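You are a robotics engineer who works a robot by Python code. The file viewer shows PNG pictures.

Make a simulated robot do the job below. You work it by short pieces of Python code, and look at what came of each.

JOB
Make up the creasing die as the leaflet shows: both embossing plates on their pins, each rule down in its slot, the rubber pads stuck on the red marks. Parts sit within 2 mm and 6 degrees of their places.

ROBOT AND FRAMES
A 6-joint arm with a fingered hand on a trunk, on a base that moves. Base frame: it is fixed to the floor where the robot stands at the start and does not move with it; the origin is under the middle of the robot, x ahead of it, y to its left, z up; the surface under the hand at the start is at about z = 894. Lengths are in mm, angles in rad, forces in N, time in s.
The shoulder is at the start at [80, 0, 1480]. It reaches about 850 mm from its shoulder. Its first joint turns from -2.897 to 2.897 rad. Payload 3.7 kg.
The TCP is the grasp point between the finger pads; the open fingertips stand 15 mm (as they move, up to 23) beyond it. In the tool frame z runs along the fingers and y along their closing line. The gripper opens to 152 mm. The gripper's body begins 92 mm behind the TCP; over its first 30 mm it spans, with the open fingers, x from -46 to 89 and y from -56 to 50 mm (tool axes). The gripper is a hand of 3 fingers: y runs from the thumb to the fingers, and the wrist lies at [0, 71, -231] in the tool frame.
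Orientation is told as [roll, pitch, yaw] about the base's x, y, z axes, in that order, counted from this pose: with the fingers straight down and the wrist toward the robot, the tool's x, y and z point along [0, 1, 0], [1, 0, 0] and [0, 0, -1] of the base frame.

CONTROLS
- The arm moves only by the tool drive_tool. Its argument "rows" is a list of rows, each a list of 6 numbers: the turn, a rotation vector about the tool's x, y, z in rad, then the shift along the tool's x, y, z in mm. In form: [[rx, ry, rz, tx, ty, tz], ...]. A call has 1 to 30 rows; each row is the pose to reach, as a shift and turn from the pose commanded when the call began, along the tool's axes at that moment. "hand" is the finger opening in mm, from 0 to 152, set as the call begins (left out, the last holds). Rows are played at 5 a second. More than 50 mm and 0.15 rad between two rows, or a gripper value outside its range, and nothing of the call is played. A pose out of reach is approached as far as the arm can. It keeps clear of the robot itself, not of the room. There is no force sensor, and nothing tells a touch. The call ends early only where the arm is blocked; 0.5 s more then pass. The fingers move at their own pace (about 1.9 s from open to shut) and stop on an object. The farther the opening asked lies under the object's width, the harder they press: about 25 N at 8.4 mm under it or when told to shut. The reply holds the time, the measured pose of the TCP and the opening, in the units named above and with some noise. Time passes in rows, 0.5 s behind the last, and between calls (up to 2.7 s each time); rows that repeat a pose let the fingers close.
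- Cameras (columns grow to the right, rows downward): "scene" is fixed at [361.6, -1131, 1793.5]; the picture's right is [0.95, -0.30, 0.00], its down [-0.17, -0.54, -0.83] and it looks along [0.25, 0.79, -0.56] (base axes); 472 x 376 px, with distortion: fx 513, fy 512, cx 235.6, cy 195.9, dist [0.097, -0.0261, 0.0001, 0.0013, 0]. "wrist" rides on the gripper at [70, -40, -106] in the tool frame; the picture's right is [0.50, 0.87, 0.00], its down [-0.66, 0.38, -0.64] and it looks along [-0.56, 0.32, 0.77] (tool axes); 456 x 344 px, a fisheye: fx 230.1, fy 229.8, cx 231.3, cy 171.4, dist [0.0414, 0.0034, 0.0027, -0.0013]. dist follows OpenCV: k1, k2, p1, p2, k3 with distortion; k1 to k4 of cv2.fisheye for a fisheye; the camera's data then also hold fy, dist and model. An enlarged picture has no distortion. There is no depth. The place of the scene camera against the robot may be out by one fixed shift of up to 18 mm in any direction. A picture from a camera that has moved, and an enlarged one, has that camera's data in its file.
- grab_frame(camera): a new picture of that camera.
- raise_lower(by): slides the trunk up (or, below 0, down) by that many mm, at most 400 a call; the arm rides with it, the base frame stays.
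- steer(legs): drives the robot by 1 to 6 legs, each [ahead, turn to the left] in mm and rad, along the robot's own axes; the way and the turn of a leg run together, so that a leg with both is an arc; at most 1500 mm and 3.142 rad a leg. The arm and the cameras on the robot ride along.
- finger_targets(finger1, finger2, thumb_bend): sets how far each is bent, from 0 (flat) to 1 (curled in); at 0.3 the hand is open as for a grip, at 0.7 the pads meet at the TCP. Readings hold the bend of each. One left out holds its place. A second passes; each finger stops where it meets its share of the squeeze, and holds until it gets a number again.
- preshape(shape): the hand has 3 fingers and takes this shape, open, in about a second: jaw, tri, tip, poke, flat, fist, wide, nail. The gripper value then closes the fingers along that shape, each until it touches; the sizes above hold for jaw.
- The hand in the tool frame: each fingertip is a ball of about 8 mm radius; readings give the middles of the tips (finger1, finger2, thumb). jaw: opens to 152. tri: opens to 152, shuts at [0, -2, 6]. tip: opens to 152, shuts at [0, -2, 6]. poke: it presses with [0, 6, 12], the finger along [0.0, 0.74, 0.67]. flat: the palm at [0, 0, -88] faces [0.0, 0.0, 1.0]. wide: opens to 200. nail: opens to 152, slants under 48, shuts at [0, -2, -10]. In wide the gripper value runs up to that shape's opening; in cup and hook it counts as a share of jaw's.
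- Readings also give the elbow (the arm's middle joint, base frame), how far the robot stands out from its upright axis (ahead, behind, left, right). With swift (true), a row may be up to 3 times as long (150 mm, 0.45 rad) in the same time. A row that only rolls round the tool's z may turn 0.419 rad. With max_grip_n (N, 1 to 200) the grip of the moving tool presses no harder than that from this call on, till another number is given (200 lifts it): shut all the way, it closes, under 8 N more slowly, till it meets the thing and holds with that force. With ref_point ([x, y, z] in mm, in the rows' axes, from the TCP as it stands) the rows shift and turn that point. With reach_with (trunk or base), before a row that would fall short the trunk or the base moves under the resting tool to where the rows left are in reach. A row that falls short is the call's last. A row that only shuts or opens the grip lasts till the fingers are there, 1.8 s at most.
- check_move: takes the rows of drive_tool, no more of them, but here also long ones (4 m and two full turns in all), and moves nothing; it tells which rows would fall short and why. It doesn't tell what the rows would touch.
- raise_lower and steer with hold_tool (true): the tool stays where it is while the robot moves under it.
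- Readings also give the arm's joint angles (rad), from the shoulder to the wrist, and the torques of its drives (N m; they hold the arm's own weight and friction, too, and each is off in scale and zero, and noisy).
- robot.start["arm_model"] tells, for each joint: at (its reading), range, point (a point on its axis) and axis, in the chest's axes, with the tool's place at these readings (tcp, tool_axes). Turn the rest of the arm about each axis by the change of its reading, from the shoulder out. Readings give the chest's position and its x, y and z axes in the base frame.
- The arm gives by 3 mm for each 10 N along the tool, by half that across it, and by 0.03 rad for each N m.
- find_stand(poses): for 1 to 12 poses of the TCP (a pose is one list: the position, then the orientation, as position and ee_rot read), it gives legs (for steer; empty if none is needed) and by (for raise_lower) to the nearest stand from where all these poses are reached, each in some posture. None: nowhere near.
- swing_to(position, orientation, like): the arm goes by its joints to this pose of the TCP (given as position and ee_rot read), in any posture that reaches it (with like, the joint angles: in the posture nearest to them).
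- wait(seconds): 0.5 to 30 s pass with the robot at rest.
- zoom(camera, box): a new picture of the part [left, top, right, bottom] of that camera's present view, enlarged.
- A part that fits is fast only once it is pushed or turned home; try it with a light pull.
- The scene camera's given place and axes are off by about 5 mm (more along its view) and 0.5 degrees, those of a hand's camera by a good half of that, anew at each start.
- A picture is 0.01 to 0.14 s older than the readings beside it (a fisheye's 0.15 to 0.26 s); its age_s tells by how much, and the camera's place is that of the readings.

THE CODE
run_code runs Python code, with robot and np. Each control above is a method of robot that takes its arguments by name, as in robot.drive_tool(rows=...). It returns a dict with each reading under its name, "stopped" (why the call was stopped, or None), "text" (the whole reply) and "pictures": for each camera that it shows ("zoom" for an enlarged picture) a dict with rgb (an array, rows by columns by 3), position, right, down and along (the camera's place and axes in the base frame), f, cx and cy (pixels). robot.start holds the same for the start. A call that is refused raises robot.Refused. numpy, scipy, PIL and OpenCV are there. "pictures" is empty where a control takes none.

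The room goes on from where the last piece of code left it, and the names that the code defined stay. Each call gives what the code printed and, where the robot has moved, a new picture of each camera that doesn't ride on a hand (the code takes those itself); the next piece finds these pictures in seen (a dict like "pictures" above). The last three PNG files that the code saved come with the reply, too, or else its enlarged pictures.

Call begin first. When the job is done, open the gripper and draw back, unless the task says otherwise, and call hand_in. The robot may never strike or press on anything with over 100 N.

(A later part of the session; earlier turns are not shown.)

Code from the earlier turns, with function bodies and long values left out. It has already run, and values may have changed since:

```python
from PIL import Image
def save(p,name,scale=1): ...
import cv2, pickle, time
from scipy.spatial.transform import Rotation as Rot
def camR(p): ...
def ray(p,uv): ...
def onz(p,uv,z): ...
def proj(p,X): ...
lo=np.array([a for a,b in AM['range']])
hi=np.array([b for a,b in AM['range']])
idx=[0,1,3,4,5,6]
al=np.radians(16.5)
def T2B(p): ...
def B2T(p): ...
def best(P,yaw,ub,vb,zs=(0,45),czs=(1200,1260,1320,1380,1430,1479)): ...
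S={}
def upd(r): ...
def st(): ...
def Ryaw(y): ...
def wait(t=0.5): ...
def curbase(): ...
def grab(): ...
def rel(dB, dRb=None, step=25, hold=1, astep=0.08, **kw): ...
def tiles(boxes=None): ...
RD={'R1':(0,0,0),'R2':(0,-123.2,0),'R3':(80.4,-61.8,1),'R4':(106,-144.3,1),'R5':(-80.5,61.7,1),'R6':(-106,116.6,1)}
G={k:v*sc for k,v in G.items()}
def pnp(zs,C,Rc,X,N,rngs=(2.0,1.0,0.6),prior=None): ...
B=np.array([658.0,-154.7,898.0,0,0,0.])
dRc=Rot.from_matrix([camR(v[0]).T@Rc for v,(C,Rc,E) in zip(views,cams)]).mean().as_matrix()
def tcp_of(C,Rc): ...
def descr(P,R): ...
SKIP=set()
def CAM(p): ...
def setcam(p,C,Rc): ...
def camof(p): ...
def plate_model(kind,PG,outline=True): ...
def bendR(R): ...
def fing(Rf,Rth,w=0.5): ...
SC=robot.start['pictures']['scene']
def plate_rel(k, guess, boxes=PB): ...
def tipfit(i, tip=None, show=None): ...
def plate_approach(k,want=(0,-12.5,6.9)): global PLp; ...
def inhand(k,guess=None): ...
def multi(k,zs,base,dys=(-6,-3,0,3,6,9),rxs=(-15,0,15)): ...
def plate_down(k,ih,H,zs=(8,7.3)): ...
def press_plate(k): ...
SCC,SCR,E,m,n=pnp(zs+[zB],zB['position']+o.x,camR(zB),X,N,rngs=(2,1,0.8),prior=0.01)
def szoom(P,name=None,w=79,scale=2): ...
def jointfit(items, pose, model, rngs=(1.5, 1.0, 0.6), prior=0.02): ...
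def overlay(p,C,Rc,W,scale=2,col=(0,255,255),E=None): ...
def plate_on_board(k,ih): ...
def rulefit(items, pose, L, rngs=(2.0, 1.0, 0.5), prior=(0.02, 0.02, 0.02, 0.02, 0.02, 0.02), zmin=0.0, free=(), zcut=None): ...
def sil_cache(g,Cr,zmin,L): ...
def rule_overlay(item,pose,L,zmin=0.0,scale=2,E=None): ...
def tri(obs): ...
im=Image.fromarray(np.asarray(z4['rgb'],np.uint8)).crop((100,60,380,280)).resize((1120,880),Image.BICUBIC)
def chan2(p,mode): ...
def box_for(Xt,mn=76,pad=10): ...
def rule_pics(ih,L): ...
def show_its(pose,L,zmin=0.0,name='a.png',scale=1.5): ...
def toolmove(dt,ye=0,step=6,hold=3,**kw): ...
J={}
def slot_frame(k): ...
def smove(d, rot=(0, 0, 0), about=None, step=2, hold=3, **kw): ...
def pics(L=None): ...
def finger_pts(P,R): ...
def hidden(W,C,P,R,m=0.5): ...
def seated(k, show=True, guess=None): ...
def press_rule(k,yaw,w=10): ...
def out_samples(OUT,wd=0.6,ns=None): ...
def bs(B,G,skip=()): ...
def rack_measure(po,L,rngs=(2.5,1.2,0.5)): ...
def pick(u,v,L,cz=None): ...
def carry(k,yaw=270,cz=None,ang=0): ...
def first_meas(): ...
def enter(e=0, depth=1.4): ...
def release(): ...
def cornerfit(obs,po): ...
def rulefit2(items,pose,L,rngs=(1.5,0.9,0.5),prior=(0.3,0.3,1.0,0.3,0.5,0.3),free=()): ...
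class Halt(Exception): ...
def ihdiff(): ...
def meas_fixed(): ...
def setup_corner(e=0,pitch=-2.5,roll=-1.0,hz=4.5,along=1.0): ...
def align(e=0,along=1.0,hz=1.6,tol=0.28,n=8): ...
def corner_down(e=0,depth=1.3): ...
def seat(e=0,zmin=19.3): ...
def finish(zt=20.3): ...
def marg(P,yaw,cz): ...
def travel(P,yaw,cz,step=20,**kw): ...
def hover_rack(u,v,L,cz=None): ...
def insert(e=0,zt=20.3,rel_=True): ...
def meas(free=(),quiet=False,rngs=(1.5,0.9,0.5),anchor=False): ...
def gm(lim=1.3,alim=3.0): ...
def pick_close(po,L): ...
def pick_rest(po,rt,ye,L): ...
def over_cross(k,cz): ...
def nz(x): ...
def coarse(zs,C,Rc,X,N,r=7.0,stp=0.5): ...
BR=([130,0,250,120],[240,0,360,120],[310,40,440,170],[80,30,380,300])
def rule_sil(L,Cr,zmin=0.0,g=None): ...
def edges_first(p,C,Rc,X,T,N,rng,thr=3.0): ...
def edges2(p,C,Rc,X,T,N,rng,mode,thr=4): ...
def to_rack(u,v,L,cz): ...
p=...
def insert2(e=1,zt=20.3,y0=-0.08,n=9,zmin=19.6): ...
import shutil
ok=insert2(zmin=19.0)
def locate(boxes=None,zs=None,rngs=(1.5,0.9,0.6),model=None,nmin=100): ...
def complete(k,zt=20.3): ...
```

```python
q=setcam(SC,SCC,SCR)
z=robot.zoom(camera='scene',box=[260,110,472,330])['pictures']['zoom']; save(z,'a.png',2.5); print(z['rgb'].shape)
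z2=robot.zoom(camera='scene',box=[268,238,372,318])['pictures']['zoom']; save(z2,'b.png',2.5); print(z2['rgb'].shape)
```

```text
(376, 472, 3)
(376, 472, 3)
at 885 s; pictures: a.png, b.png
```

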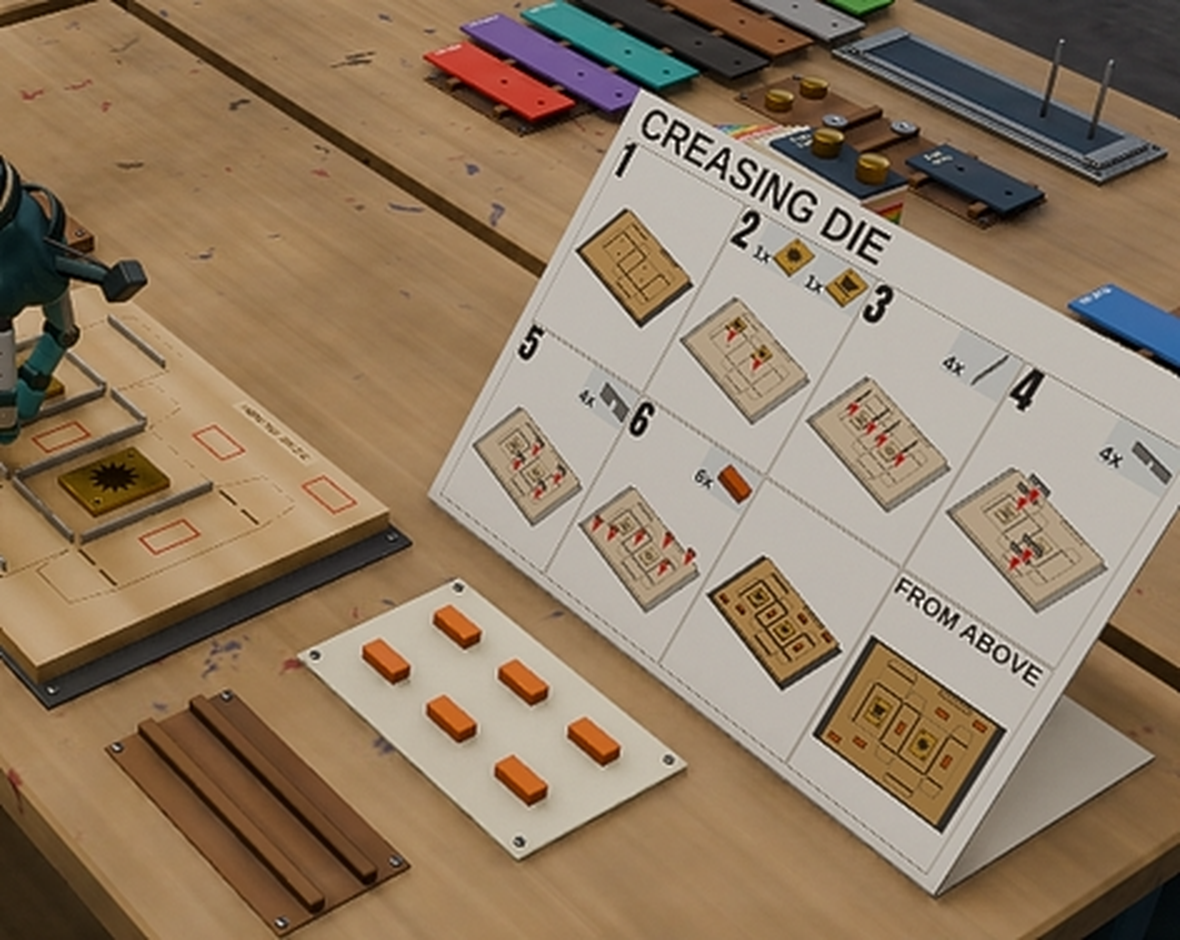

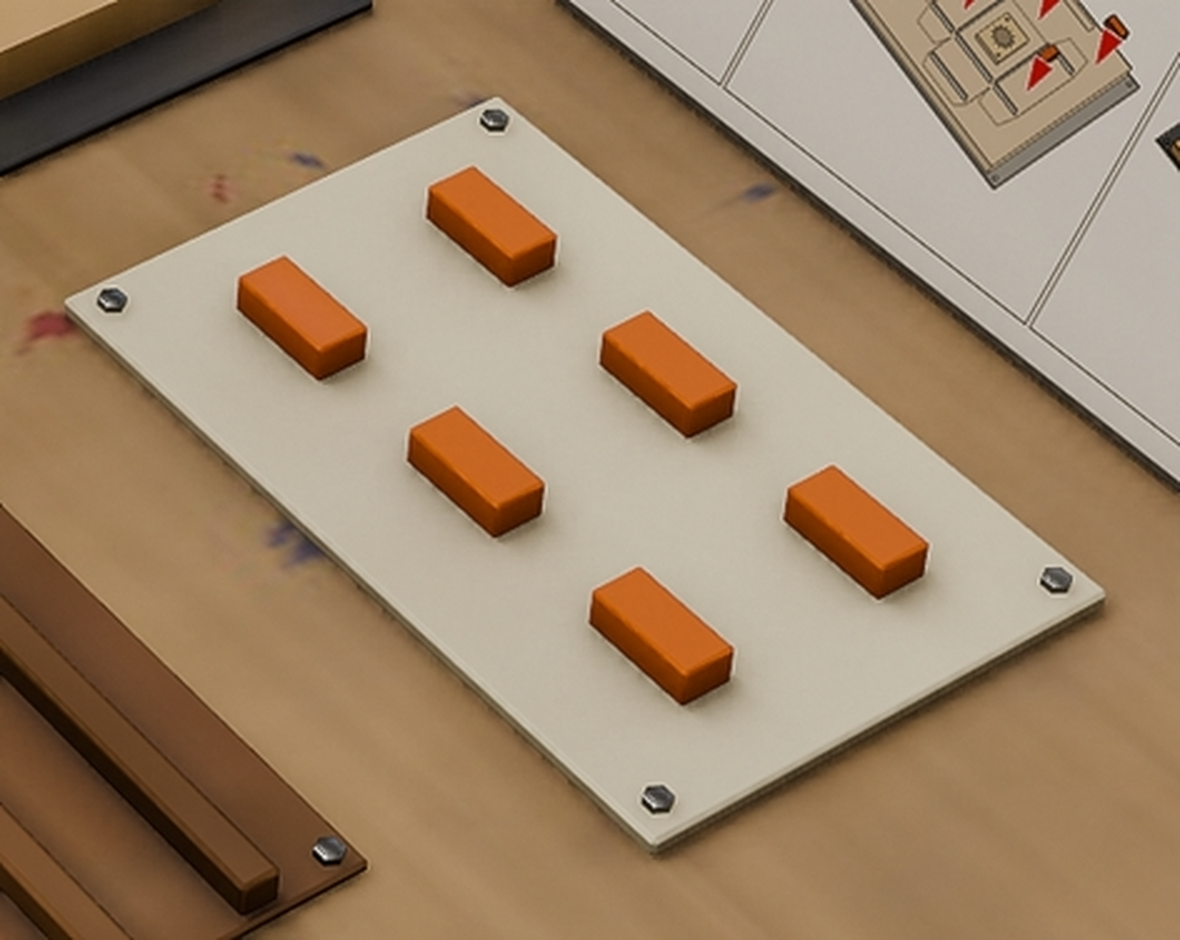

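```python
qa=setcam(z,SCC,SCR); qb=setcam(z2,SCC,SCR); print({k:v for k,v in z.items() if k!='rgb'})
def pa(q,uv,zz,sc=2.5): return B2T(onz(q,(np.array(uv,float)+0.5)/sc-0.5,zz)[0])
BL,BRt=pa(qa,(428,497),878),pa(qa,(936,896),878); print('leaflet foot',BL,BRt,'back',pa(qa,(1155,758),878))
dirn=(BRt-BL)/np.linalg.norm(BRt-BL); d=B2T(ray(qa,(np.array([641,90.])+0.5)/2.5-0.5)[0]); C=B2T(SCC)
t=((BL-C)@dirn)/(d@dirn); TL=C+t*d; print('top left',TL)
print('sheet',[pa(qb,uv,880) for uv in ((66,301),(497,98),(1105,597),(654,849))])
for uv in ((303,304),(492,213),(476,456),(668,360),(662,619),(857,517)): print(pa(qb,uv,890))
print([pa(qb,uv,890) for uv in ((591,591),(640,568),(733,647),(684,673))],pa(qb,(684,704),880))
```

```text
{'position': array([  361.6, -1131. ,  1793.5]), 'right': array([ 0.95, -0.3 ,  0.  ]), 'down': array([-0.17, -0.54, -0.83]), 'along': array([ 0.25,  0.79, -0.56]), 'f': 880.4, 'cx': 54.0, 'cy': 147.2, 'age_s': 0.03}
leaflet foot [ 840.38 -325.23  878.  ] [ 840.83 -748.05  878.  ] back [1030.17 -749.01  878.  ]
top left [ 991.1  -325.07 1139.29]
sheet [array([ 670.67, -404.81,  880.  ]), array([ 799.87, -404.67,  880.  ]), array([ 799.02, -605.  ,  880.  ]), array([ 669.48, -605.33,  880.  ])]
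[ 707.44 -444.13  890.  ]
[ 763.36 -444.12  890.  ]
[ 707.54 -503.77  890.  ]
[ 763.37 -504.02  890.  ]
[ 707.72 -563.84  890.  ]
[ 763.57 -564.23  890.  ]
[array([ 700.78, -549.16,  890.  ]), array([ 714.11, -549.78,  890.  ]), array([ 714.59, -578.36,  890.  ]), array([ 700.88, -578.27,  890.  ])] [ 702.28 -578.19  880.  ]
at 885 s; pictures: none, as the robot has not moved
```

```python
def complete(k,zt=20.3):
    finish(zt); pics()
    if J['ends'][:,2].max()<-2.5:
        release(); wait(0.5); SKIP.add(k); press_rule(k,180); szoom([B[0]+G[k+'u'],B[1]+G[k+'v'],B[2]],'b.png')
to_rack(765.0,158,42,1385); shutil.copy('a.png','c.png')
```

```text
T [764.67 155.21 944.4 ] rp [-0.005, 0.004] yawT 269.70 q [-0.07  0.75  1.03  0.7  -1.67  1.77] cz 1383.5 w 15.4 t 893.6
rule [765.53 156.72 885.4    0.     0.    -0.13] (0.057, [36]) top in tool [ 1.36 -2.03 36.03] yaw err 0.25
rule [765.53 156.71 885.4    0.     0.    -0.14] (0.06, [36]) top in tool [ 1.36 -2.02 36.03] yaw err 0.25
rule [765.18 157.17 885.91   0.    -0.    -0.4 ] (0.153, [53]) top in tool [-1.06 -3.21 18.57] yaw err 0.01
rule [765.31 158.43 885.9    0.     0.    -0.5 ] (0.073, [28]) top in tool [-1.37 -2.94  2.69] yaw err -0.11
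[[5.7, 2.9, 6.1], [-5.5, 2.8, 5.7], [-0.1, -10.3, 6.1]] 1.0
held [765.44 157.51 904.14  -3.28   0.06  -0.36] (0.09, [38]) [-0.53 -3.21 24.46]
at 902 s; pictures: scene, a.png, b.png, c.png
```

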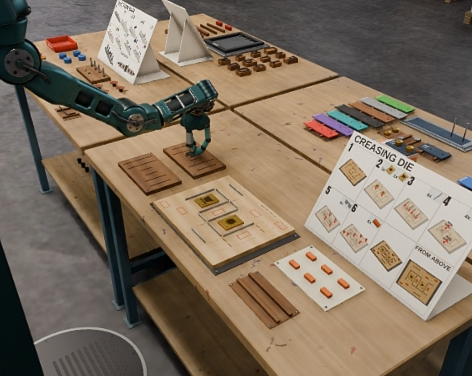

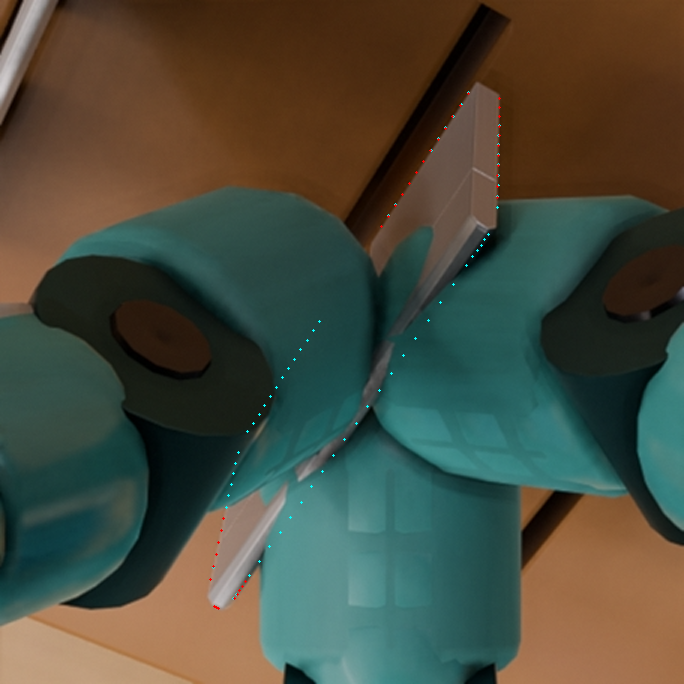

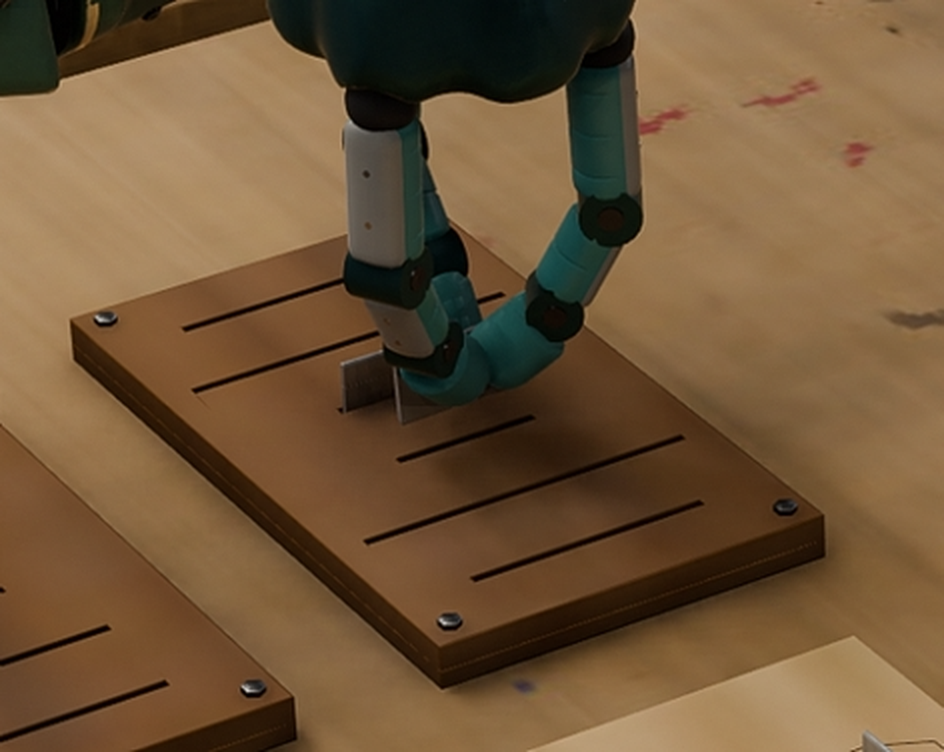

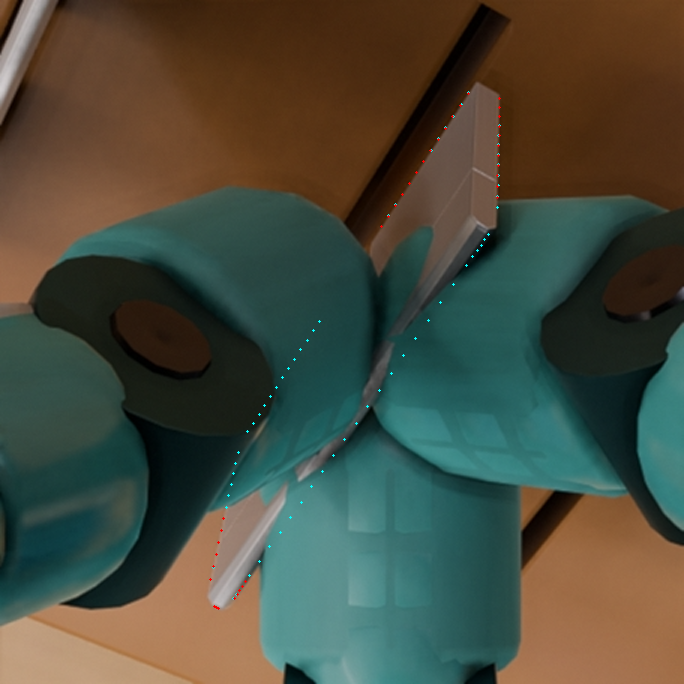

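```python
over_cross('S3',1385); first_meas(); setup_corner(e=1,pitch=4.0,along=0.7); print(align(e=1,along=0.7),S['alts']); pics()
```

```text
T [ 709.04 -285.75  936.2 ] rp [0.001, -0.003] yawT 179.81 q [ 0.7   0.72  1.06  0.45 -1.24  2.42] cz 1383.5 w 1.3 t 910.0
A [ 2.38 -1.07 13.54] B [ 2.36 -0.79 14.87] rpy [-3.65 -1.81  0.39] tcp [ 2.42 -4.2  38.23] ih [ 0.03 -3.36 24.02] (0.12, [38, 18]) 0.17/232
A [ 2.46 -1.04 13.51] B [ 2.43 -0.75 15.07] rpy [-3.54 -2.12  0.4 ] tcp [ 2.42 -4.2  38.24] ih [ 0.1  -3.4  23.93] (0.09, [38, 18]) 0.17/227
A [-0.08  0.66  8.09] B [-0.17  0.68  5.4 ] rpy [-0.5   3.67  0.03] tcp [ 2.45 -3.82 30.49] ih [-0.03 -3.38 24.07] (0.13, [38, 14]) 0.17/226
A [-1.   -0.63  4.07] B [-1.1  -0.58  1.23] rpy [-0.89  3.88  0.07] tcp [ 1.5  -5.02 26.43] ih [-0.03 -3.33 24.09] (0.2, [38, 9]) 0.17/220
A [-0.95 -0.56  4.23] B [-1.06 -0.49  1.37] rpy [-0.87  3.9   0.1 ] tcp [ 1.53 -4.94 26.55] ih [-0.01 -3.33 24.06] (0.16, [38, 10]) 0.18/219
A [-0.93 -0.08  4.07] B [-1.03 -0.02  1.22] rpy [-0.11  3.89  0.1 ] tcp [ 1.67 -4.75 26.41] ih [-0.07 -3.32 24.14] (0.19, [38, 9]) 0.17/220
True [(np.float64(0.17), 220, np.float64(0.13)), (np.float64(0.17), 220, np.float64(0.13)), (np.float64(0.17), 220, np.float64(0.13))]
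at 915 s; pictures: scene, a.png, b.png
```

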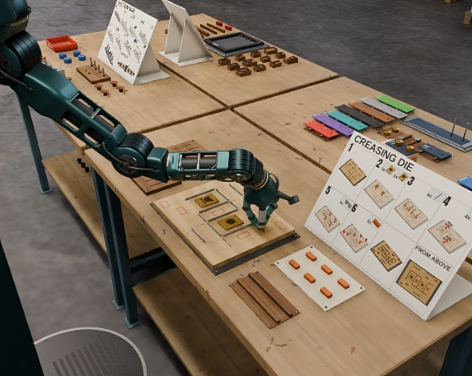

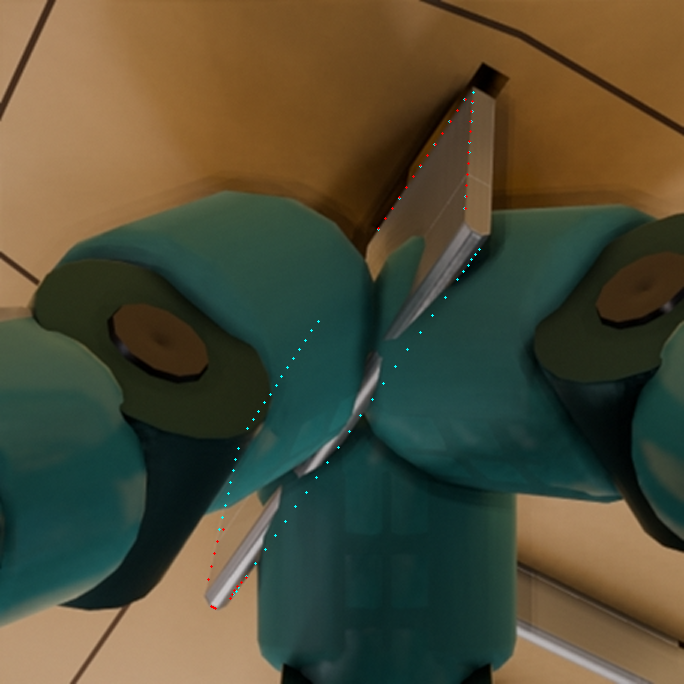

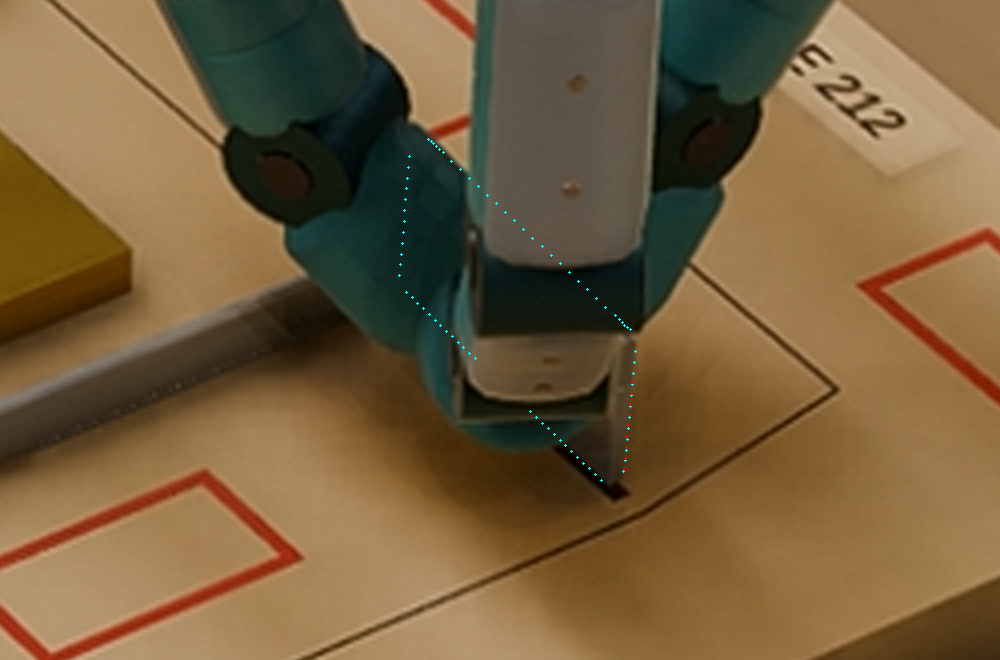

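```python
ok=insert2(zmin=19.0); print(ok); pics()
if ok: complete('S3',20.0)
```

```text
A [-0.73 -0.19  2.26] B [-0.84 -0.06 -0.7 ] rpy [-0.22  4.03  0.18] tcp [ 1.78 -4.83 24.49] ih [ 0.   -3.33 24.07] (0.23, [34, 8]) 0.16/211
A [-0.52 -0.13  1.04] B [-0.62  0.   -1.84] rpy [-0.21  3.91  0.19] tcp [ 1.97 -4.76 23.31] ih [ 0.02 -3.33 24.08] (0.15, [25, 7]) 0.20/209
A [-0.55 -0.13  1.13] B [-0.66 -0.01 -1.72] rpy [-0.13  3.89  0.17] tcp [ 1.93 -4.78 23.4 ] ih [ 0.03 -3.35 24.06] (0.15, [25, 7]) 0.19/204
A [ 0.61 -0.48  0.78] B [ 0.51 -0.32 -2.1 ] rpy [0.01 3.92 0.22] tcp [ 3.08 -5.18 22.99] ih [ 0.03 -3.41 24.02] (0.18, [24, 7]) 0.18/197
A [ 0.59  0.16 -0.96] B [ 0.54  0.25 -3.  ] rpy [0.03 2.77 0.12] tcp [ 2.68 -4.54 21.66] ih [-0.17 -3.4  23.96] (0.27, [24, 9]) 0.18/194
A [ 0.57 -0.18 -3.33] B [ 0.55 -0.32 -4.62] rpy [ 0.12  1.75 -0.19] tcp [ 2.19 -5.19 19.77] ih [ 0.02 -3.55 24.05] (0.15, [23, 8]) 0.17/190
True
A [ 0.71  0.29 -3.04] B [ 0.7   0.12 -3.56] rpy [-0.11  0.69 -0.22] tcp [ 2.02 -4.64 20.46] ih [-0.17 -3.48 24.03] (0.24, [24, 9]) 0.17/196
top [8.9, 8.8]
press [ 1.04 -0.02] ['cmd 24.0 is 24.93 tq 6.8', 'cmd 21.5 is 24.57 tq 5.2', 'cmd 20.0 is 24.61 tq 3.9']
top [9.0, 9.2]
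at 933 s; pictures: scene, a.png, b.png
```

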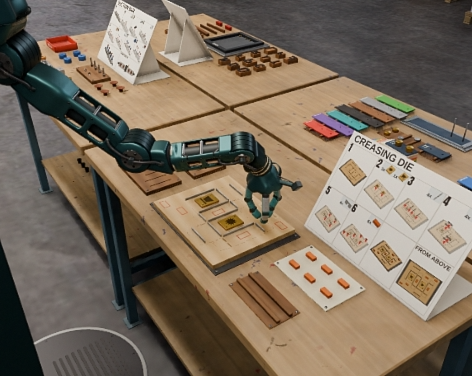

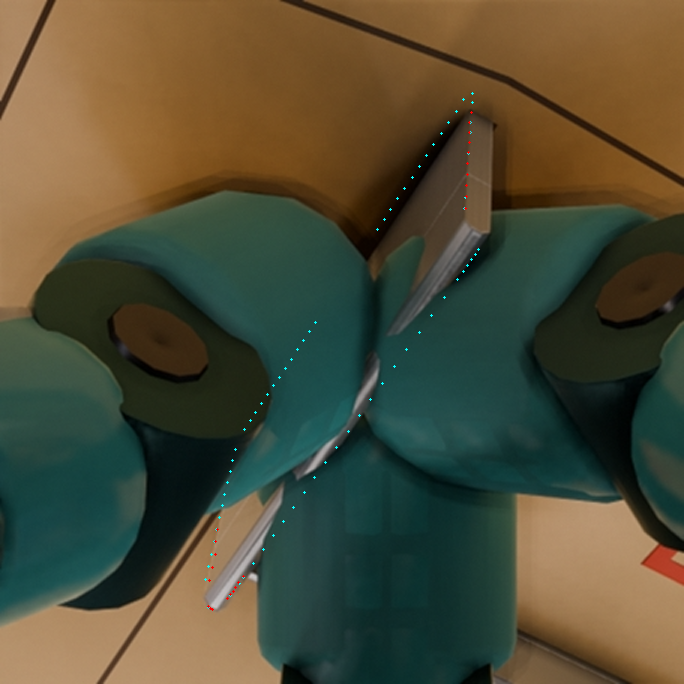

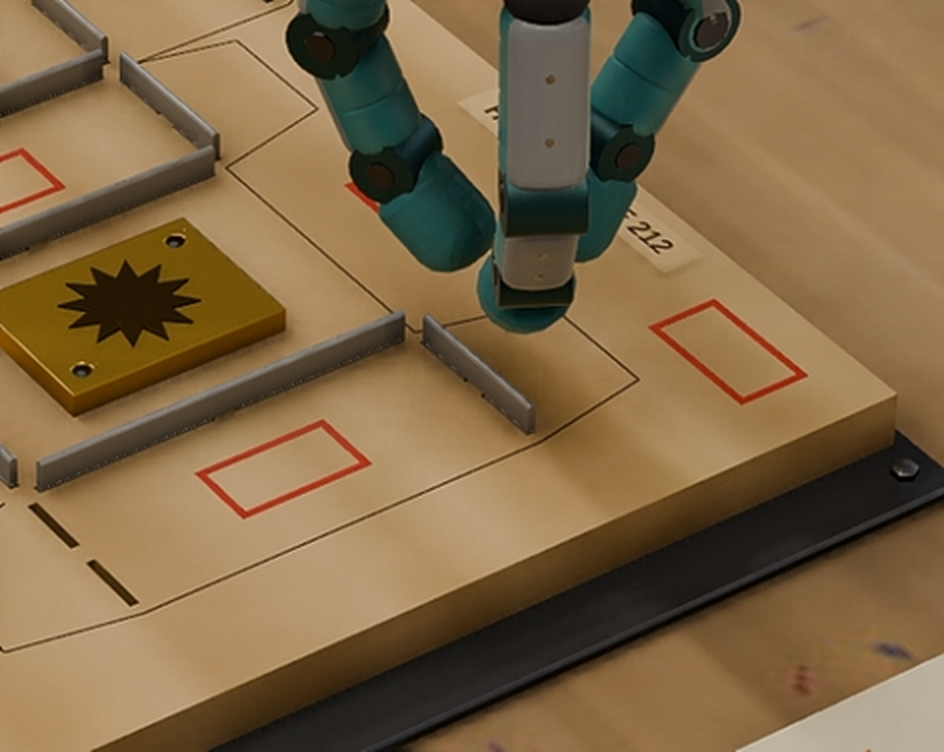

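```python
to_rack(765.2,191.5,42,1384); shutil.copy('a.png','c.png')
assert np.abs(J['ih'][0]-[0,-3.1,25]).max()<2.2
over_cross('S4',1384); first_meas(); setup_corner(e=1,pitch=4.0,along=0.7); print(align(e=1,along=0.7),S['alts']); pics()
```

```text
T [765.7 188.6 943.7] rp [0.009, 0.003] yawT 270.33 q [-0.14  0.76  0.99  0.69 -1.62  1.79] cz 1382.3 w 15.9 t 940.0
rule [764.83 191.61 885.4   -0.    -0.    -0.1 ] (0.085, [33]) top in tool [-0.23 -3.26 34.61] yaw err -0.48
rule [764.84 191.64 885.4    0.     0.    -0.1 ] (0.053, [33]) top in tool [-0.22 -3.29 34.61] yaw err -0.47
rule [765.47 190.73 885.53  -0.    -0.    -0.37] (0.201, [52]) top in tool [-0.17 -3.67 17.95] yaw err -0.30
rule [766.02 190.6  886.38   0.     0.    -0.49] (0.057, [31]) top in tool [-0.14 -3.46  3.87] yaw err -0.45
[[6.4, 4.3, 5.8], [-6.0, 3.8, 6.5], [0.3, -11.0, 7.2]] 0.0
held [766.52 190.39 904.25  -3.67  -0.06  -0.29] (0.03, [35]) [ 0.53 -3.06 25.68]
T [ 599.63 -281.91  936.  ] rp [-0.003, -0.001] yawT 179.92 q [ 0.86  0.45  1.55  0.51 -1.51  2.39] cz 1382.3 w 0.0 t 957.0
A [-0.52 -1.4  12.73] B [-0.52 -1.53 13.06] rpy [-2.99 -0.45 -0.17] tcp [-0.83 -4.21 38.9 ] ih [ 0.42 -2.91 25.98] (0.09, [35, 20]) 0.24/296
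A [-0.5  -1.39 12.55] B [-0.5  -1.51 13.05] rpy [-2.87 -0.68 -0.16] tcp [-0.9  -4.31 38.78] ih [ 0.46 -2.96 25.97] (0.14, [35, 19]) 0.23/296
A [-0.09 -0.09  8.26] B [-0.18 -0.1   5.47] rpy [-0.65  3.81 -0.01] tcp [ 1.57 -3.9  32.84] ih [ 0.34 -2.89 26.15] (0.12, [34, 19]) 0.23/278
A [-0.39  0.37  4.34] B [-0.48  0.57  1.56] rpy [-0.72  3.81  0.28] tcp [ 1.01 -3.35 28.75] ih [ 0.58 -2.92 25.95] (0.18, [31, 12]) 0.24/274
A [-0.44  0.08  4.37] B [-0.53  0.2   1.49] rpy [-1.35  3.94  0.16] tcp [ 1.08 -3.45 28.66] ih [ 0.57 -2.87 25.86] (0.31, [34, 10]) 0.21/267
True [(np.float64(0.21), 267, np.float64(0.32)), (np.float64(0.21), 267, np.float64(0.32)), (np.float64(0.21), 267, np.float64(0.32))]
at 962 s; pictures: scene, c.png, a.png, b.png
```

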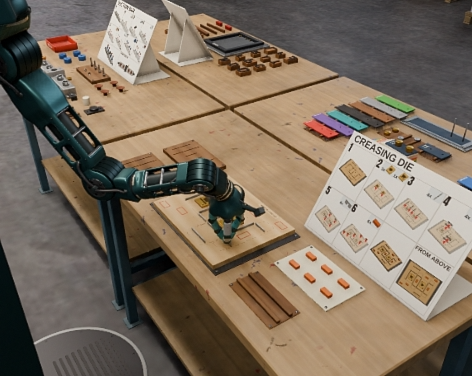

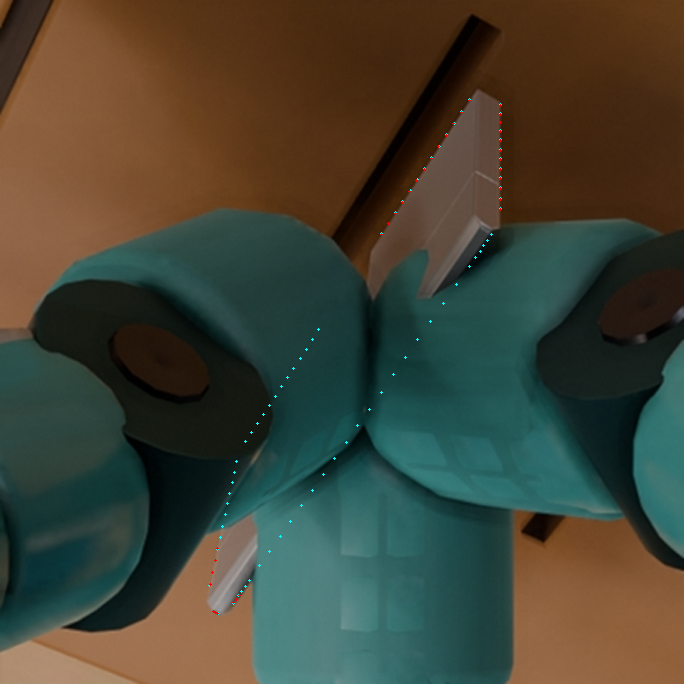

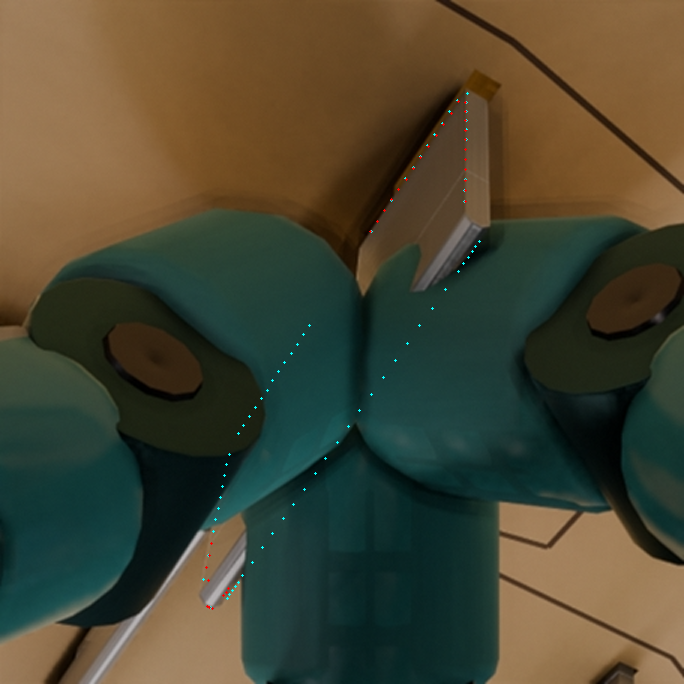

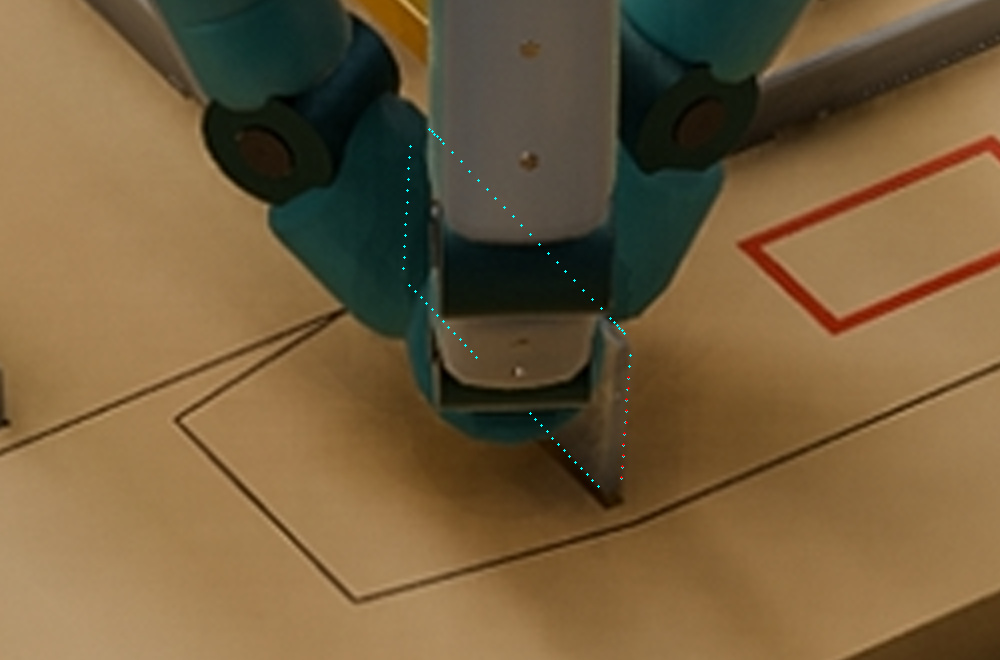

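```python
ok=insert2(zmin=19.4); print(ok); pics()
if ok: complete('S4',20.6)
```

```text
A [-0.72 -0.86  3.05] B [-0.78 -0.59  0.64] rpy [-1.87  3.29  0.37] tcp [ 0.64 -4.18 27.49] ih [ 0.73 -2.75 25.76] (0.33, [34, 11]) 0.22/274
A [-0.64 -2.06  1.97] B [-0.77 -0.28 -0.89] rpy [-0.71  3.91  2.44] tcp [ 0.76 -4.13 26.34] ih [ 0.68 -2.25 25.91] (0.18, [21, 9]) 0.23/271
A [-0.64  0.29  0.44] B [-0.73  0.01 -2.43] rpy [-1.05  3.93 -0.39] tcp [ 0.83 -3.74 24.79] ih [ 0.63 -3.17 25.92] (0.19, [21, 9]) 0.22/265
A [-0.35  0.38 -0.05] B [-0.45  0.12 -2.98] rpy [-1.02  3.99 -0.36] tcp [ 1.17 -3.64 24.26] ih [ 0.58 -3.18 25.92] (0.2, [21, 9]) 0.23/266
A [ 0.48 -0.64 -0.94] B [ 0.36 -0.42 -4.31] rpy [-1.32  4.6   0.3 ] tcp [ 2.09 -4.12 23.08] ih [ 0.47 -2.87 25.85] (0.17, [19, 8]) 0.22/248
A [ 0.63 -0.32 -2.1 ] B [ 0.59 -0.4  -4.08] rpy [-1.68  2.7  -0.12] tcp [ 1.73 -3.96 22.63] ih [ 0.42 -3.03 25.82] (0.2, [18, 8]) 0.22/240
True
A [ 0.51 -1.21 -5.5 ] B [ 0.49 -0.4  -6.58] rpy [-0.42  1.47  1.1 ] tcp [ 1.16 -4.36 20.18] ih [ 0.42 -2.62 26.33] (0.13, [11, 7]) 0.21/234
A [ 0.53  0.28 -5.25] B [ 0.53  0.07 -5.6 ] rpy [-0.17  0.48 -0.29] tcp [ 0.75 -4.02 20.4 ] ih [ 0.31 -3.07 25.98] (0.16, [20, 8]) 0.20/234
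top [22.1, 8.7]
press [0.35 0.03] ['cmd 24.0 is 25.09 tq 6.3', 'cmd 21.5 is 24.58 tq 5.6', 'cmd 20.0 is 24.98 tq 4.0']
top [19.3, 9.3]
at 984 s; pictures: scene, a.png, b.png
```

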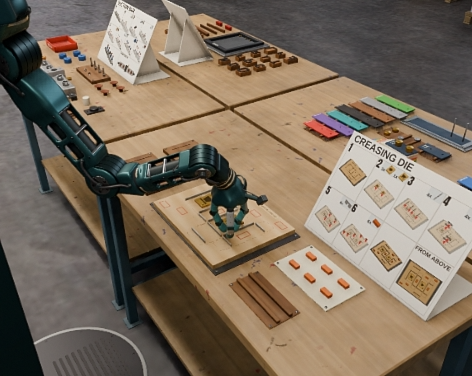

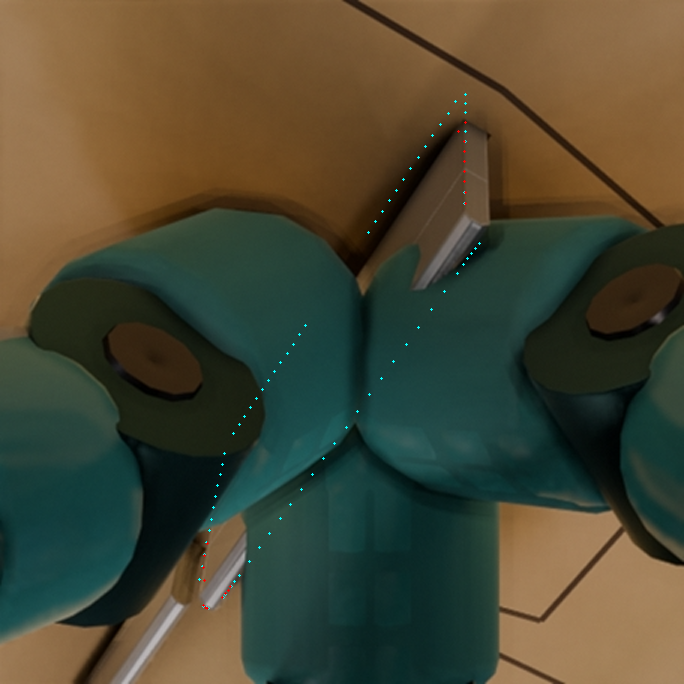

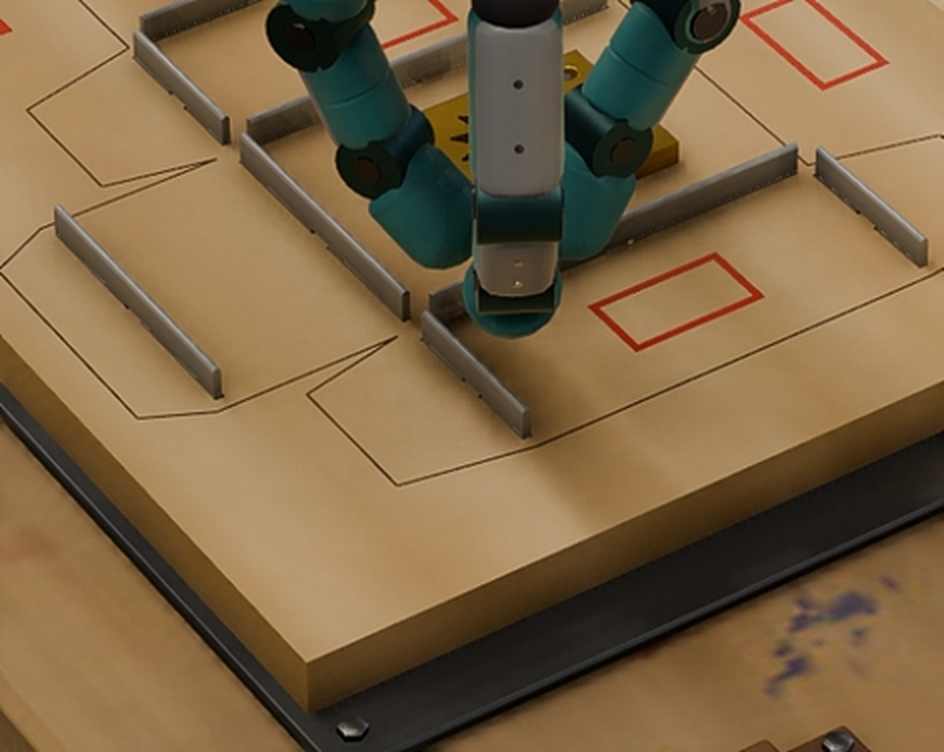

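```python
print(curbase())
import time
PADS=[(707.5,-444),(763.5,-444),(707.5,-504),(763.5,-504),(707.5,-564),(763.5,-564)]
MK={k:(B[0]+G[k+'u'],B[1]+G[k+'v']) for k in RD}
def tcp_for(p,yaw,off=18):
    R=Ryaw(yaw); return np.array([p[0],p[1],0])+B2T(R[:,1])*off
t0=time.time()
for yaw in (270,90):
  for vb in (-200,-280,-360):
    ub=170
    r=[best(tcp_for(p,yaw)+[0,0,897],yaw,ub,vb) for p in (PADS[0],PADS[-1])]+[best(tcp_for(MK[k],y)+[0,0,915],y,ub,vb) for k,y in (('R1',180),('R1',0),('R2',180),('R2',0),('R3',yaw),('R4',yaw),('R5',yaw),('R6',yaw))]
    print(yaw,vb,[(round(float(a),2),b) for a,b in r],round(time.time()-t0))
```

```text
(146.1, 85.6, np.float64(0.29758722076297006), 1383.6)
270 -200 [(-0.11, 1320), (-9.0, None), (0.0, 1479), (-0.23, 1479), (0.12, 1479), (-0.2, 1479), (0.18, 1430), (0.13, 1380), (0.24, 1479), (0.35, 1479)] 1
270 -280 [(0.12, 1430), (-9.0, None), (0.24, 1479), (-0.36, 1430), (-0.12, 1479), (-0.25, 1479), (0.32, 1479), (0.14, 1430), (0.39, 1479), (0.49, 1479)] 2
270 -360 [(0.19, 1479), (-0.04, 1260), (0.45, 1479), (-0.39, 1380), (0.1, 1479), (-0.21, 1479), (0.36, 1430), (0.33, 1430), (0.53, 1479), (0.63, 1479)] 3
90 -200 [(0.52, 1430), (0.41, 1200), (0.0, 1479), (-0.23, 1479), (0.12, 1479), (-0.2, 1479), (0.26, 1479), (0.37, 1430), (-0.11, 1479), (-0.2, 1479)] 3
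90 -280 [(0.52, 1479), (0.44, 1320), (0.24, 1479), (-0.36, 1430), (-0.12, 1479), (-0.25, 1479), (0.16, 1430), (0.3, 1430), (-0.15, 1479), (-0.18, 1479)] 3
90 -360 [(0.4, 1479), (0.43, 1380), (0.45, 1479), (-0.39, 1380), (0.1, 1479), (-0.21, 1479), (0.03, 1380), (0.12, 1380), (-0.09, 1479), (-0.23, 1430)] 4
at 984 s; pictures: none, as the robot has not moved
```

```python
CZ=(1260,1320,1380,1430,1479)
for ub in (170,140):
  for vb in (-380,-420,-460,-500):
    yaw=270
    r=[best(tcp_for(p,yaw)+[0,0,897],yaw,ub,vb,czs=CZ) for p in PADS]+[best(tcp_for(MK[k],y)+[0,0,915],y,ub,vb,czs=CZ) for k,y in (('R1',180),('R2',180),('R3',yaw),('R4',yaw),('R5',yaw),('R6',yaw))]
    print(ub,vb,' '.join('%.2f@%s'%(a,b) for a,b in r))
print(lo[idx],hi[idx]); print(S['r']['text'])
```

```text
170 -380 0.26@1479 0.14@1380 0.10@1430 -0.00@1320 -0.02@1380 -0.08@1260 0.49@1479 0.16@1479 0.39@1430 0.35@1430 0.57@1479 0.67@1479
170 -420 0.28@1479 0.16@1380 0.19@1479 0.14@1380 0.10@1430 0.01@1320 0.58@1479 0.27@1479 0.46@1430 0.37@1430 0.64@1479 0.67@1479
170 -460 0.32@1479 0.23@1430 0.27@1479 0.15@1380 0.10@1430 0.15@1380 0.68@1479 0.37@1479 0.43@1430 0.32@1380 0.72@1479 0.64@1479
170 -500 0.36@1479 0.31@1430 0.30@1479 0.17@1380 0.26@1479 0.14@1380 0.66@1430 0.47@1479 0.48@1380 0.39@1380 0.69@1479 0.55@1430
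140 -380 0.20@1430 0.11@1320 0.05@1380 0.00@1260 -0.07@1320 -9.00@None 0.47@1479 0.14@1479 0.34@1380 0.28@1380 0.58@1479 0.68@1479
140 -420 0.21@1430 0.11@1320 0.20@1430 0.12@1320 0.06@1380 0.03@1260 0.56@1479 0.25@1479 0.41@1380 0.28@1380 0.66@1479 0.74@1479
140 -460 0.25@1430 0.15@1380 0.20@1430 0.11@1320 0.10@1430 -0.01@1260 0.63@1479 0.35@1479 0.37@1380 0.27@1320 0.72@1479 0.63@1430
140 -500 0.29@1430 0.24@1380 0.23@1430 0.12@1320 0.20@1430 0.11@1320 0.67@1430 0.45@1479 0.42@1320 0.34@1320 0.68@1430 0.59@1430
[-2.86 -1.15  0.03 -2.86 -2.01 -3.  ] [2.86 2.16 2.57 2.86 0.96 3.  ]
time: 984.5
position: [667.2, -98.7, 943.7]
ee_rot: [-0.001, -0.002, -2.855]
grip_width: 9.7
shape: jaw
bend: [0.67, 0.68, 0.67]
fingertips: [[12.0, 7.3, 7.3], [-11.7, 6.5, 5.5], [-0.3, -13.9, 6.7]]
joint angles: [0.841, 0.476, 0.0, 1.529, 0.496, -1.501, 2.409]
joint torques: [0.17, 15.85, 0.87, 7.36, 0.55, 0.34, -0.01]
elbow: [382.5, 14.1, 1095.6]
joints allow a turn about the tool's z of: [0.524, -1.047]
trunk travel left (down, up): [-743.0, 97.0]
robot x, y, heading: [145.4, 88.3, 0.295]
stands out: [505.0, 268.0, 304.0, 424.0]
chest position: [146.1, 85.6, 1383.6]
chest axes: [[0.956, 0.2932, 0.0], [-0.2932, 0.956, 0.0001], [0.0, -0.0001, 1.0]]
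at 984 s; pictures: none, as the robot has not moved
```

```python
rel([0,0,40],step=15)
print([round(float(marg([560,-120,1080],y,c)),2) for y in (230,250,270) for c in (1384,1479)])
travel([560,-120,1080],250,1479); wait(0.5); st()
p=robot.grab_frame(camera='wrist')['pictures']['wrist']
im=np.asarray(p['rgb']).astype(np.uint8).copy(); im=cv2.resize(im,None,fx=3,fy=3,interpolation=cv2.INTER_CUBIC)
for v in (41,-200,-490):
    X=np.array([T2B([60+300*np.cos(a),v+300*np.sin(a),0]) for a in np.linspace(0,6.28,60)])
    for u in proj(p,X)*3: cv2.circle(im,(int(u[0]),int(u[1])),2,(255,255,0),-1)
Image.fromarray(im).save('a.png')
```

```text
[-0.29, -0.09, -0.42, -0.26, -0.57, -0.44]
Traceback (most recent call last):
  File "code128", line 3, in <module>
    travel([560,-120,1080],250,1479); wait(0.5); st()
    ~~~~~~^^^^^^^^^^^^^^^^^^^^^^^^^^
  File "code79", line 9, in travel
    sc=[min(min(m0[:i+1]),min(m1[i:])) for i in range(11)]; i=int(np.argmax(np.array(sc)+0.01*np.minimum(m0,m1))); assert sc[i]>0.02,(m0,m1)
                                                                                                                          ^^^^^^^^^^
AssertionError: ([np.float64(0.39373839880605876), np.float64(0.30171335671453003), np.float64(0.21049683971065747), np.float64(0.12078680597124247), np.float64(0.032837966291650256), np.float64(-0.05268774567378065), np.float64(-0.1351937058899031), np.float64(-0.21402554453888722), np.float64(-0.28844996093782616), np.float64(-0.35764190249950234), np.float64(-0.4204049225693782)], [np.float64(0.673594737181985), np.float64(0.5709692624524123), np.float64(0.46977417283364464), np.float64(0.37011975393504937), np.float64(0.27220033045907366), np.float64(0.17625112871628712), np.float64(0.08253492032428933), np.float64(-0.00867354938755982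), np.float64(-0.09708767218803516), np.float64(-0.18239984290919642), np.float64(-0.26432312444545314)])
at 985 s; pictures: scene
```

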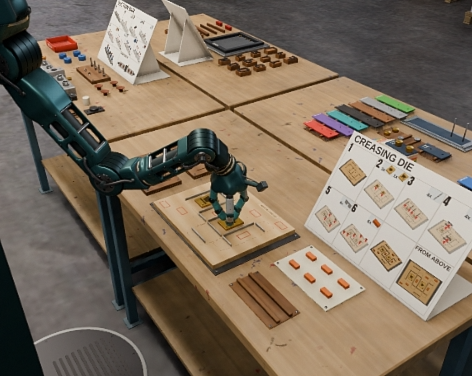

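```python
upd(robot.raise_lower(by=93)); st()
upd(robot.steer(legs=[[-90,0]])); wait(0.5); st(); print(B2T(S['r']['chest position']),np.degrees(curbase()[2]-al))
def floorpic(name='a.png'):
    p=robot.grab_frame(camera='wrist')['pictures']['wrist']
    im=np.asarray(p['rgb']).astype(np.uint8).copy(); im=cv2.resize(im,None,fx=3,fy=3,interpolation=cv2.INTER_CUBIC)
    for v in (41,-200,-490):
        X=np.array([T2B([20+300*np.cos(a),v+300*np.sin(a),0]) for a in np.linspace(0,6.28,60)])
        for u in proj(p,X)*3: cv2.circle(im,(int(u[0]),int(u[1])),2,(255,255,0),-1)
    Image.fromarray(im).save(name)
floorpic()
```

```text
T [ 611.39 -283.73 1075.5 ] rp [-0.001, -0.002] yawT 179.92 q [ 0.84  0.52  1.62  0.5  -1.62  2.47] cz 1472.8 w 9.7 t 987.1
T [ 519.21 -285.1  1076.8 ] rp [-0.001, 0.0] yawT 179.81 q [ 0.84  0.52  1.62  0.5  -1.62  2.47] cz 1474.4 w 9.7 t 989.4
[  72.79   38.72 1474.4 ] 0.4725574687849335
at 989 s; pictures: scene, a.png
```

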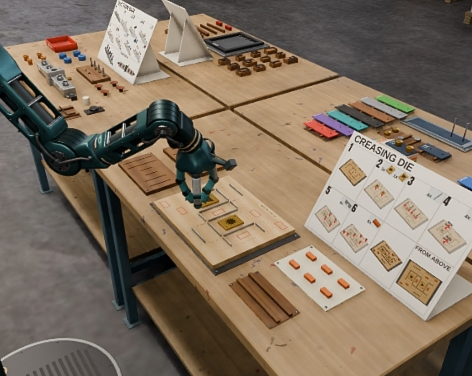

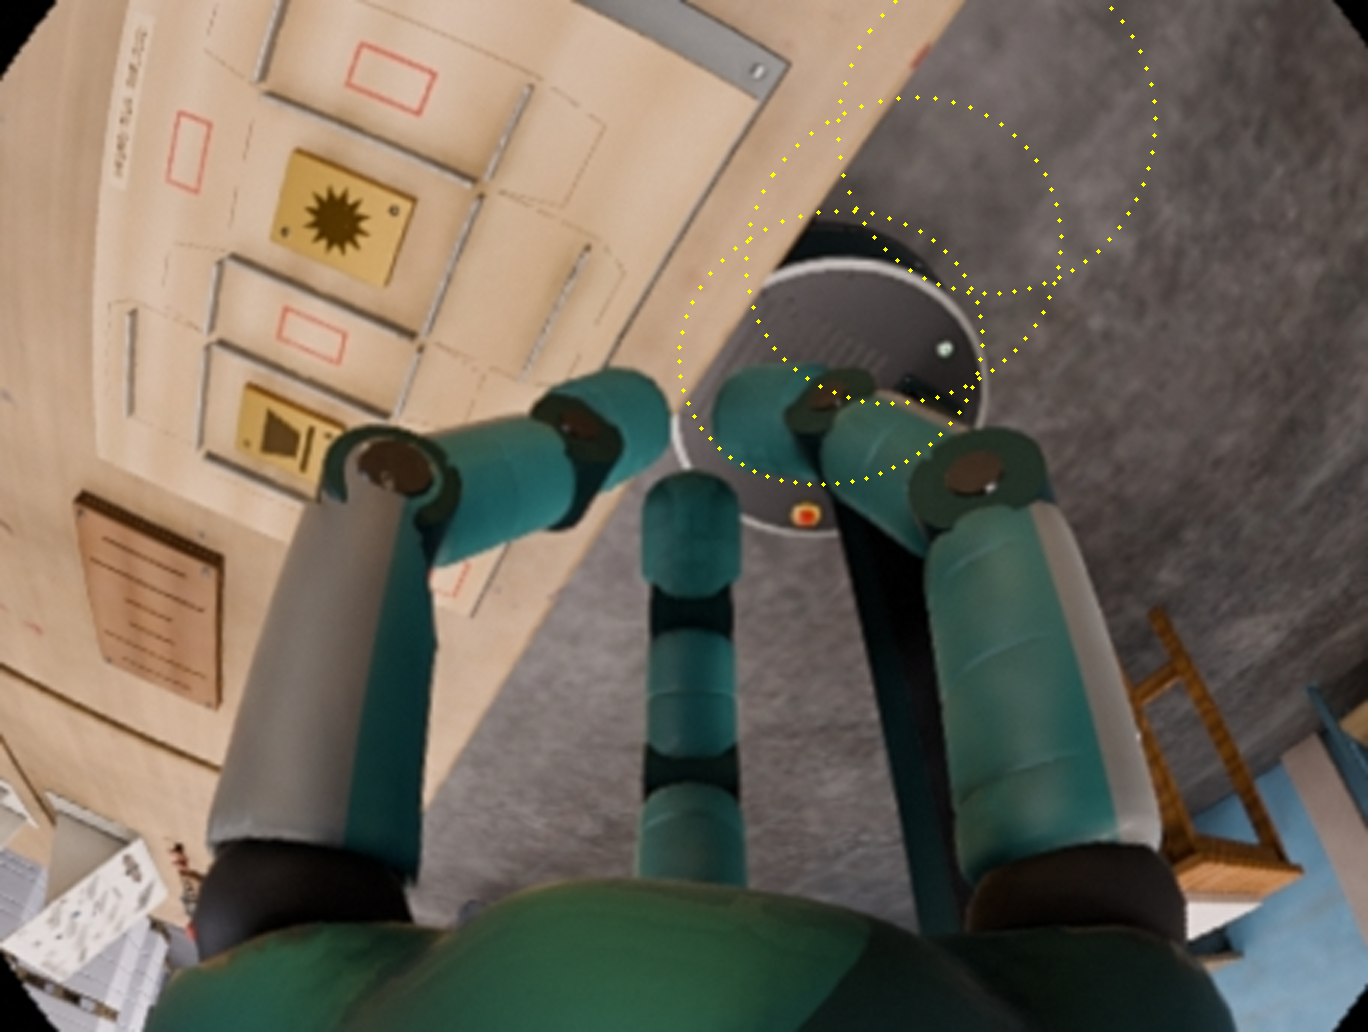

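```python
def where(): 
    c=B2T(S['r']['chest position']); hd=np.degrees(curbase()[2]-al); print('base',c,hd,S['r'].get('stopped')); return c,hd
upd(robot.steer(legs=[[0,np.radians(83.5)]])); c,hd=where()
d=(c[1]+490)/np.sin(np.radians(hd)); upd(robot.steer(legs=[[-float(d),0]])); c,hd=where()
upd(robot.steer(legs=[[0,-float(np.radians(hd))]])); c,hd=where(); st()
```

```text
base [  74.41   39.6  1474.1 ] 84.0626337118459 None
base [  19.47 -483.54 1473.1 ] 83.89862603594227 None
base [  18.09 -482.2  1472.8 ] -0.34682625206652284 None
T [ 461.66 -812.48 1076.3 ] rp [-0.003, -0.001] yawT 179.00 q [ 0.84  0.52  1.62  0.5  -1.62  2.47] cz 1472.8 w 9.7 t 1000.6
at 1001 s; pictures: scene
```

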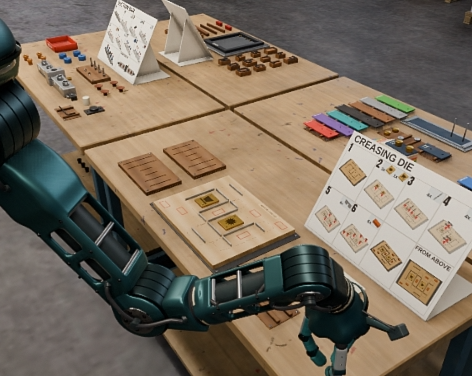

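```python
szoom([B[0],B[1]+55,B[2]],'a.png',w=90,scale=2.5); szoom([B[0],B[1]-75,B[2]],'b.png',w=100,scale=2.5)
upd(robot.steer(legs=[[148,0]])); c,hd=where(); st()
```

```text
base [ 170.62 -484.51 1474.6 ] -0.4609514791315471 None
T [ 611.65 -816.65 1075.7 ] rp [-0.001, -0.003] yawT 178.95 q [ 0.84  0.52  1.62  0.5  -1.62  2.47] cz 1474.6 w 9.7 t 1002.5
at 1002 s; pictures: scene, a.png, b.png
```

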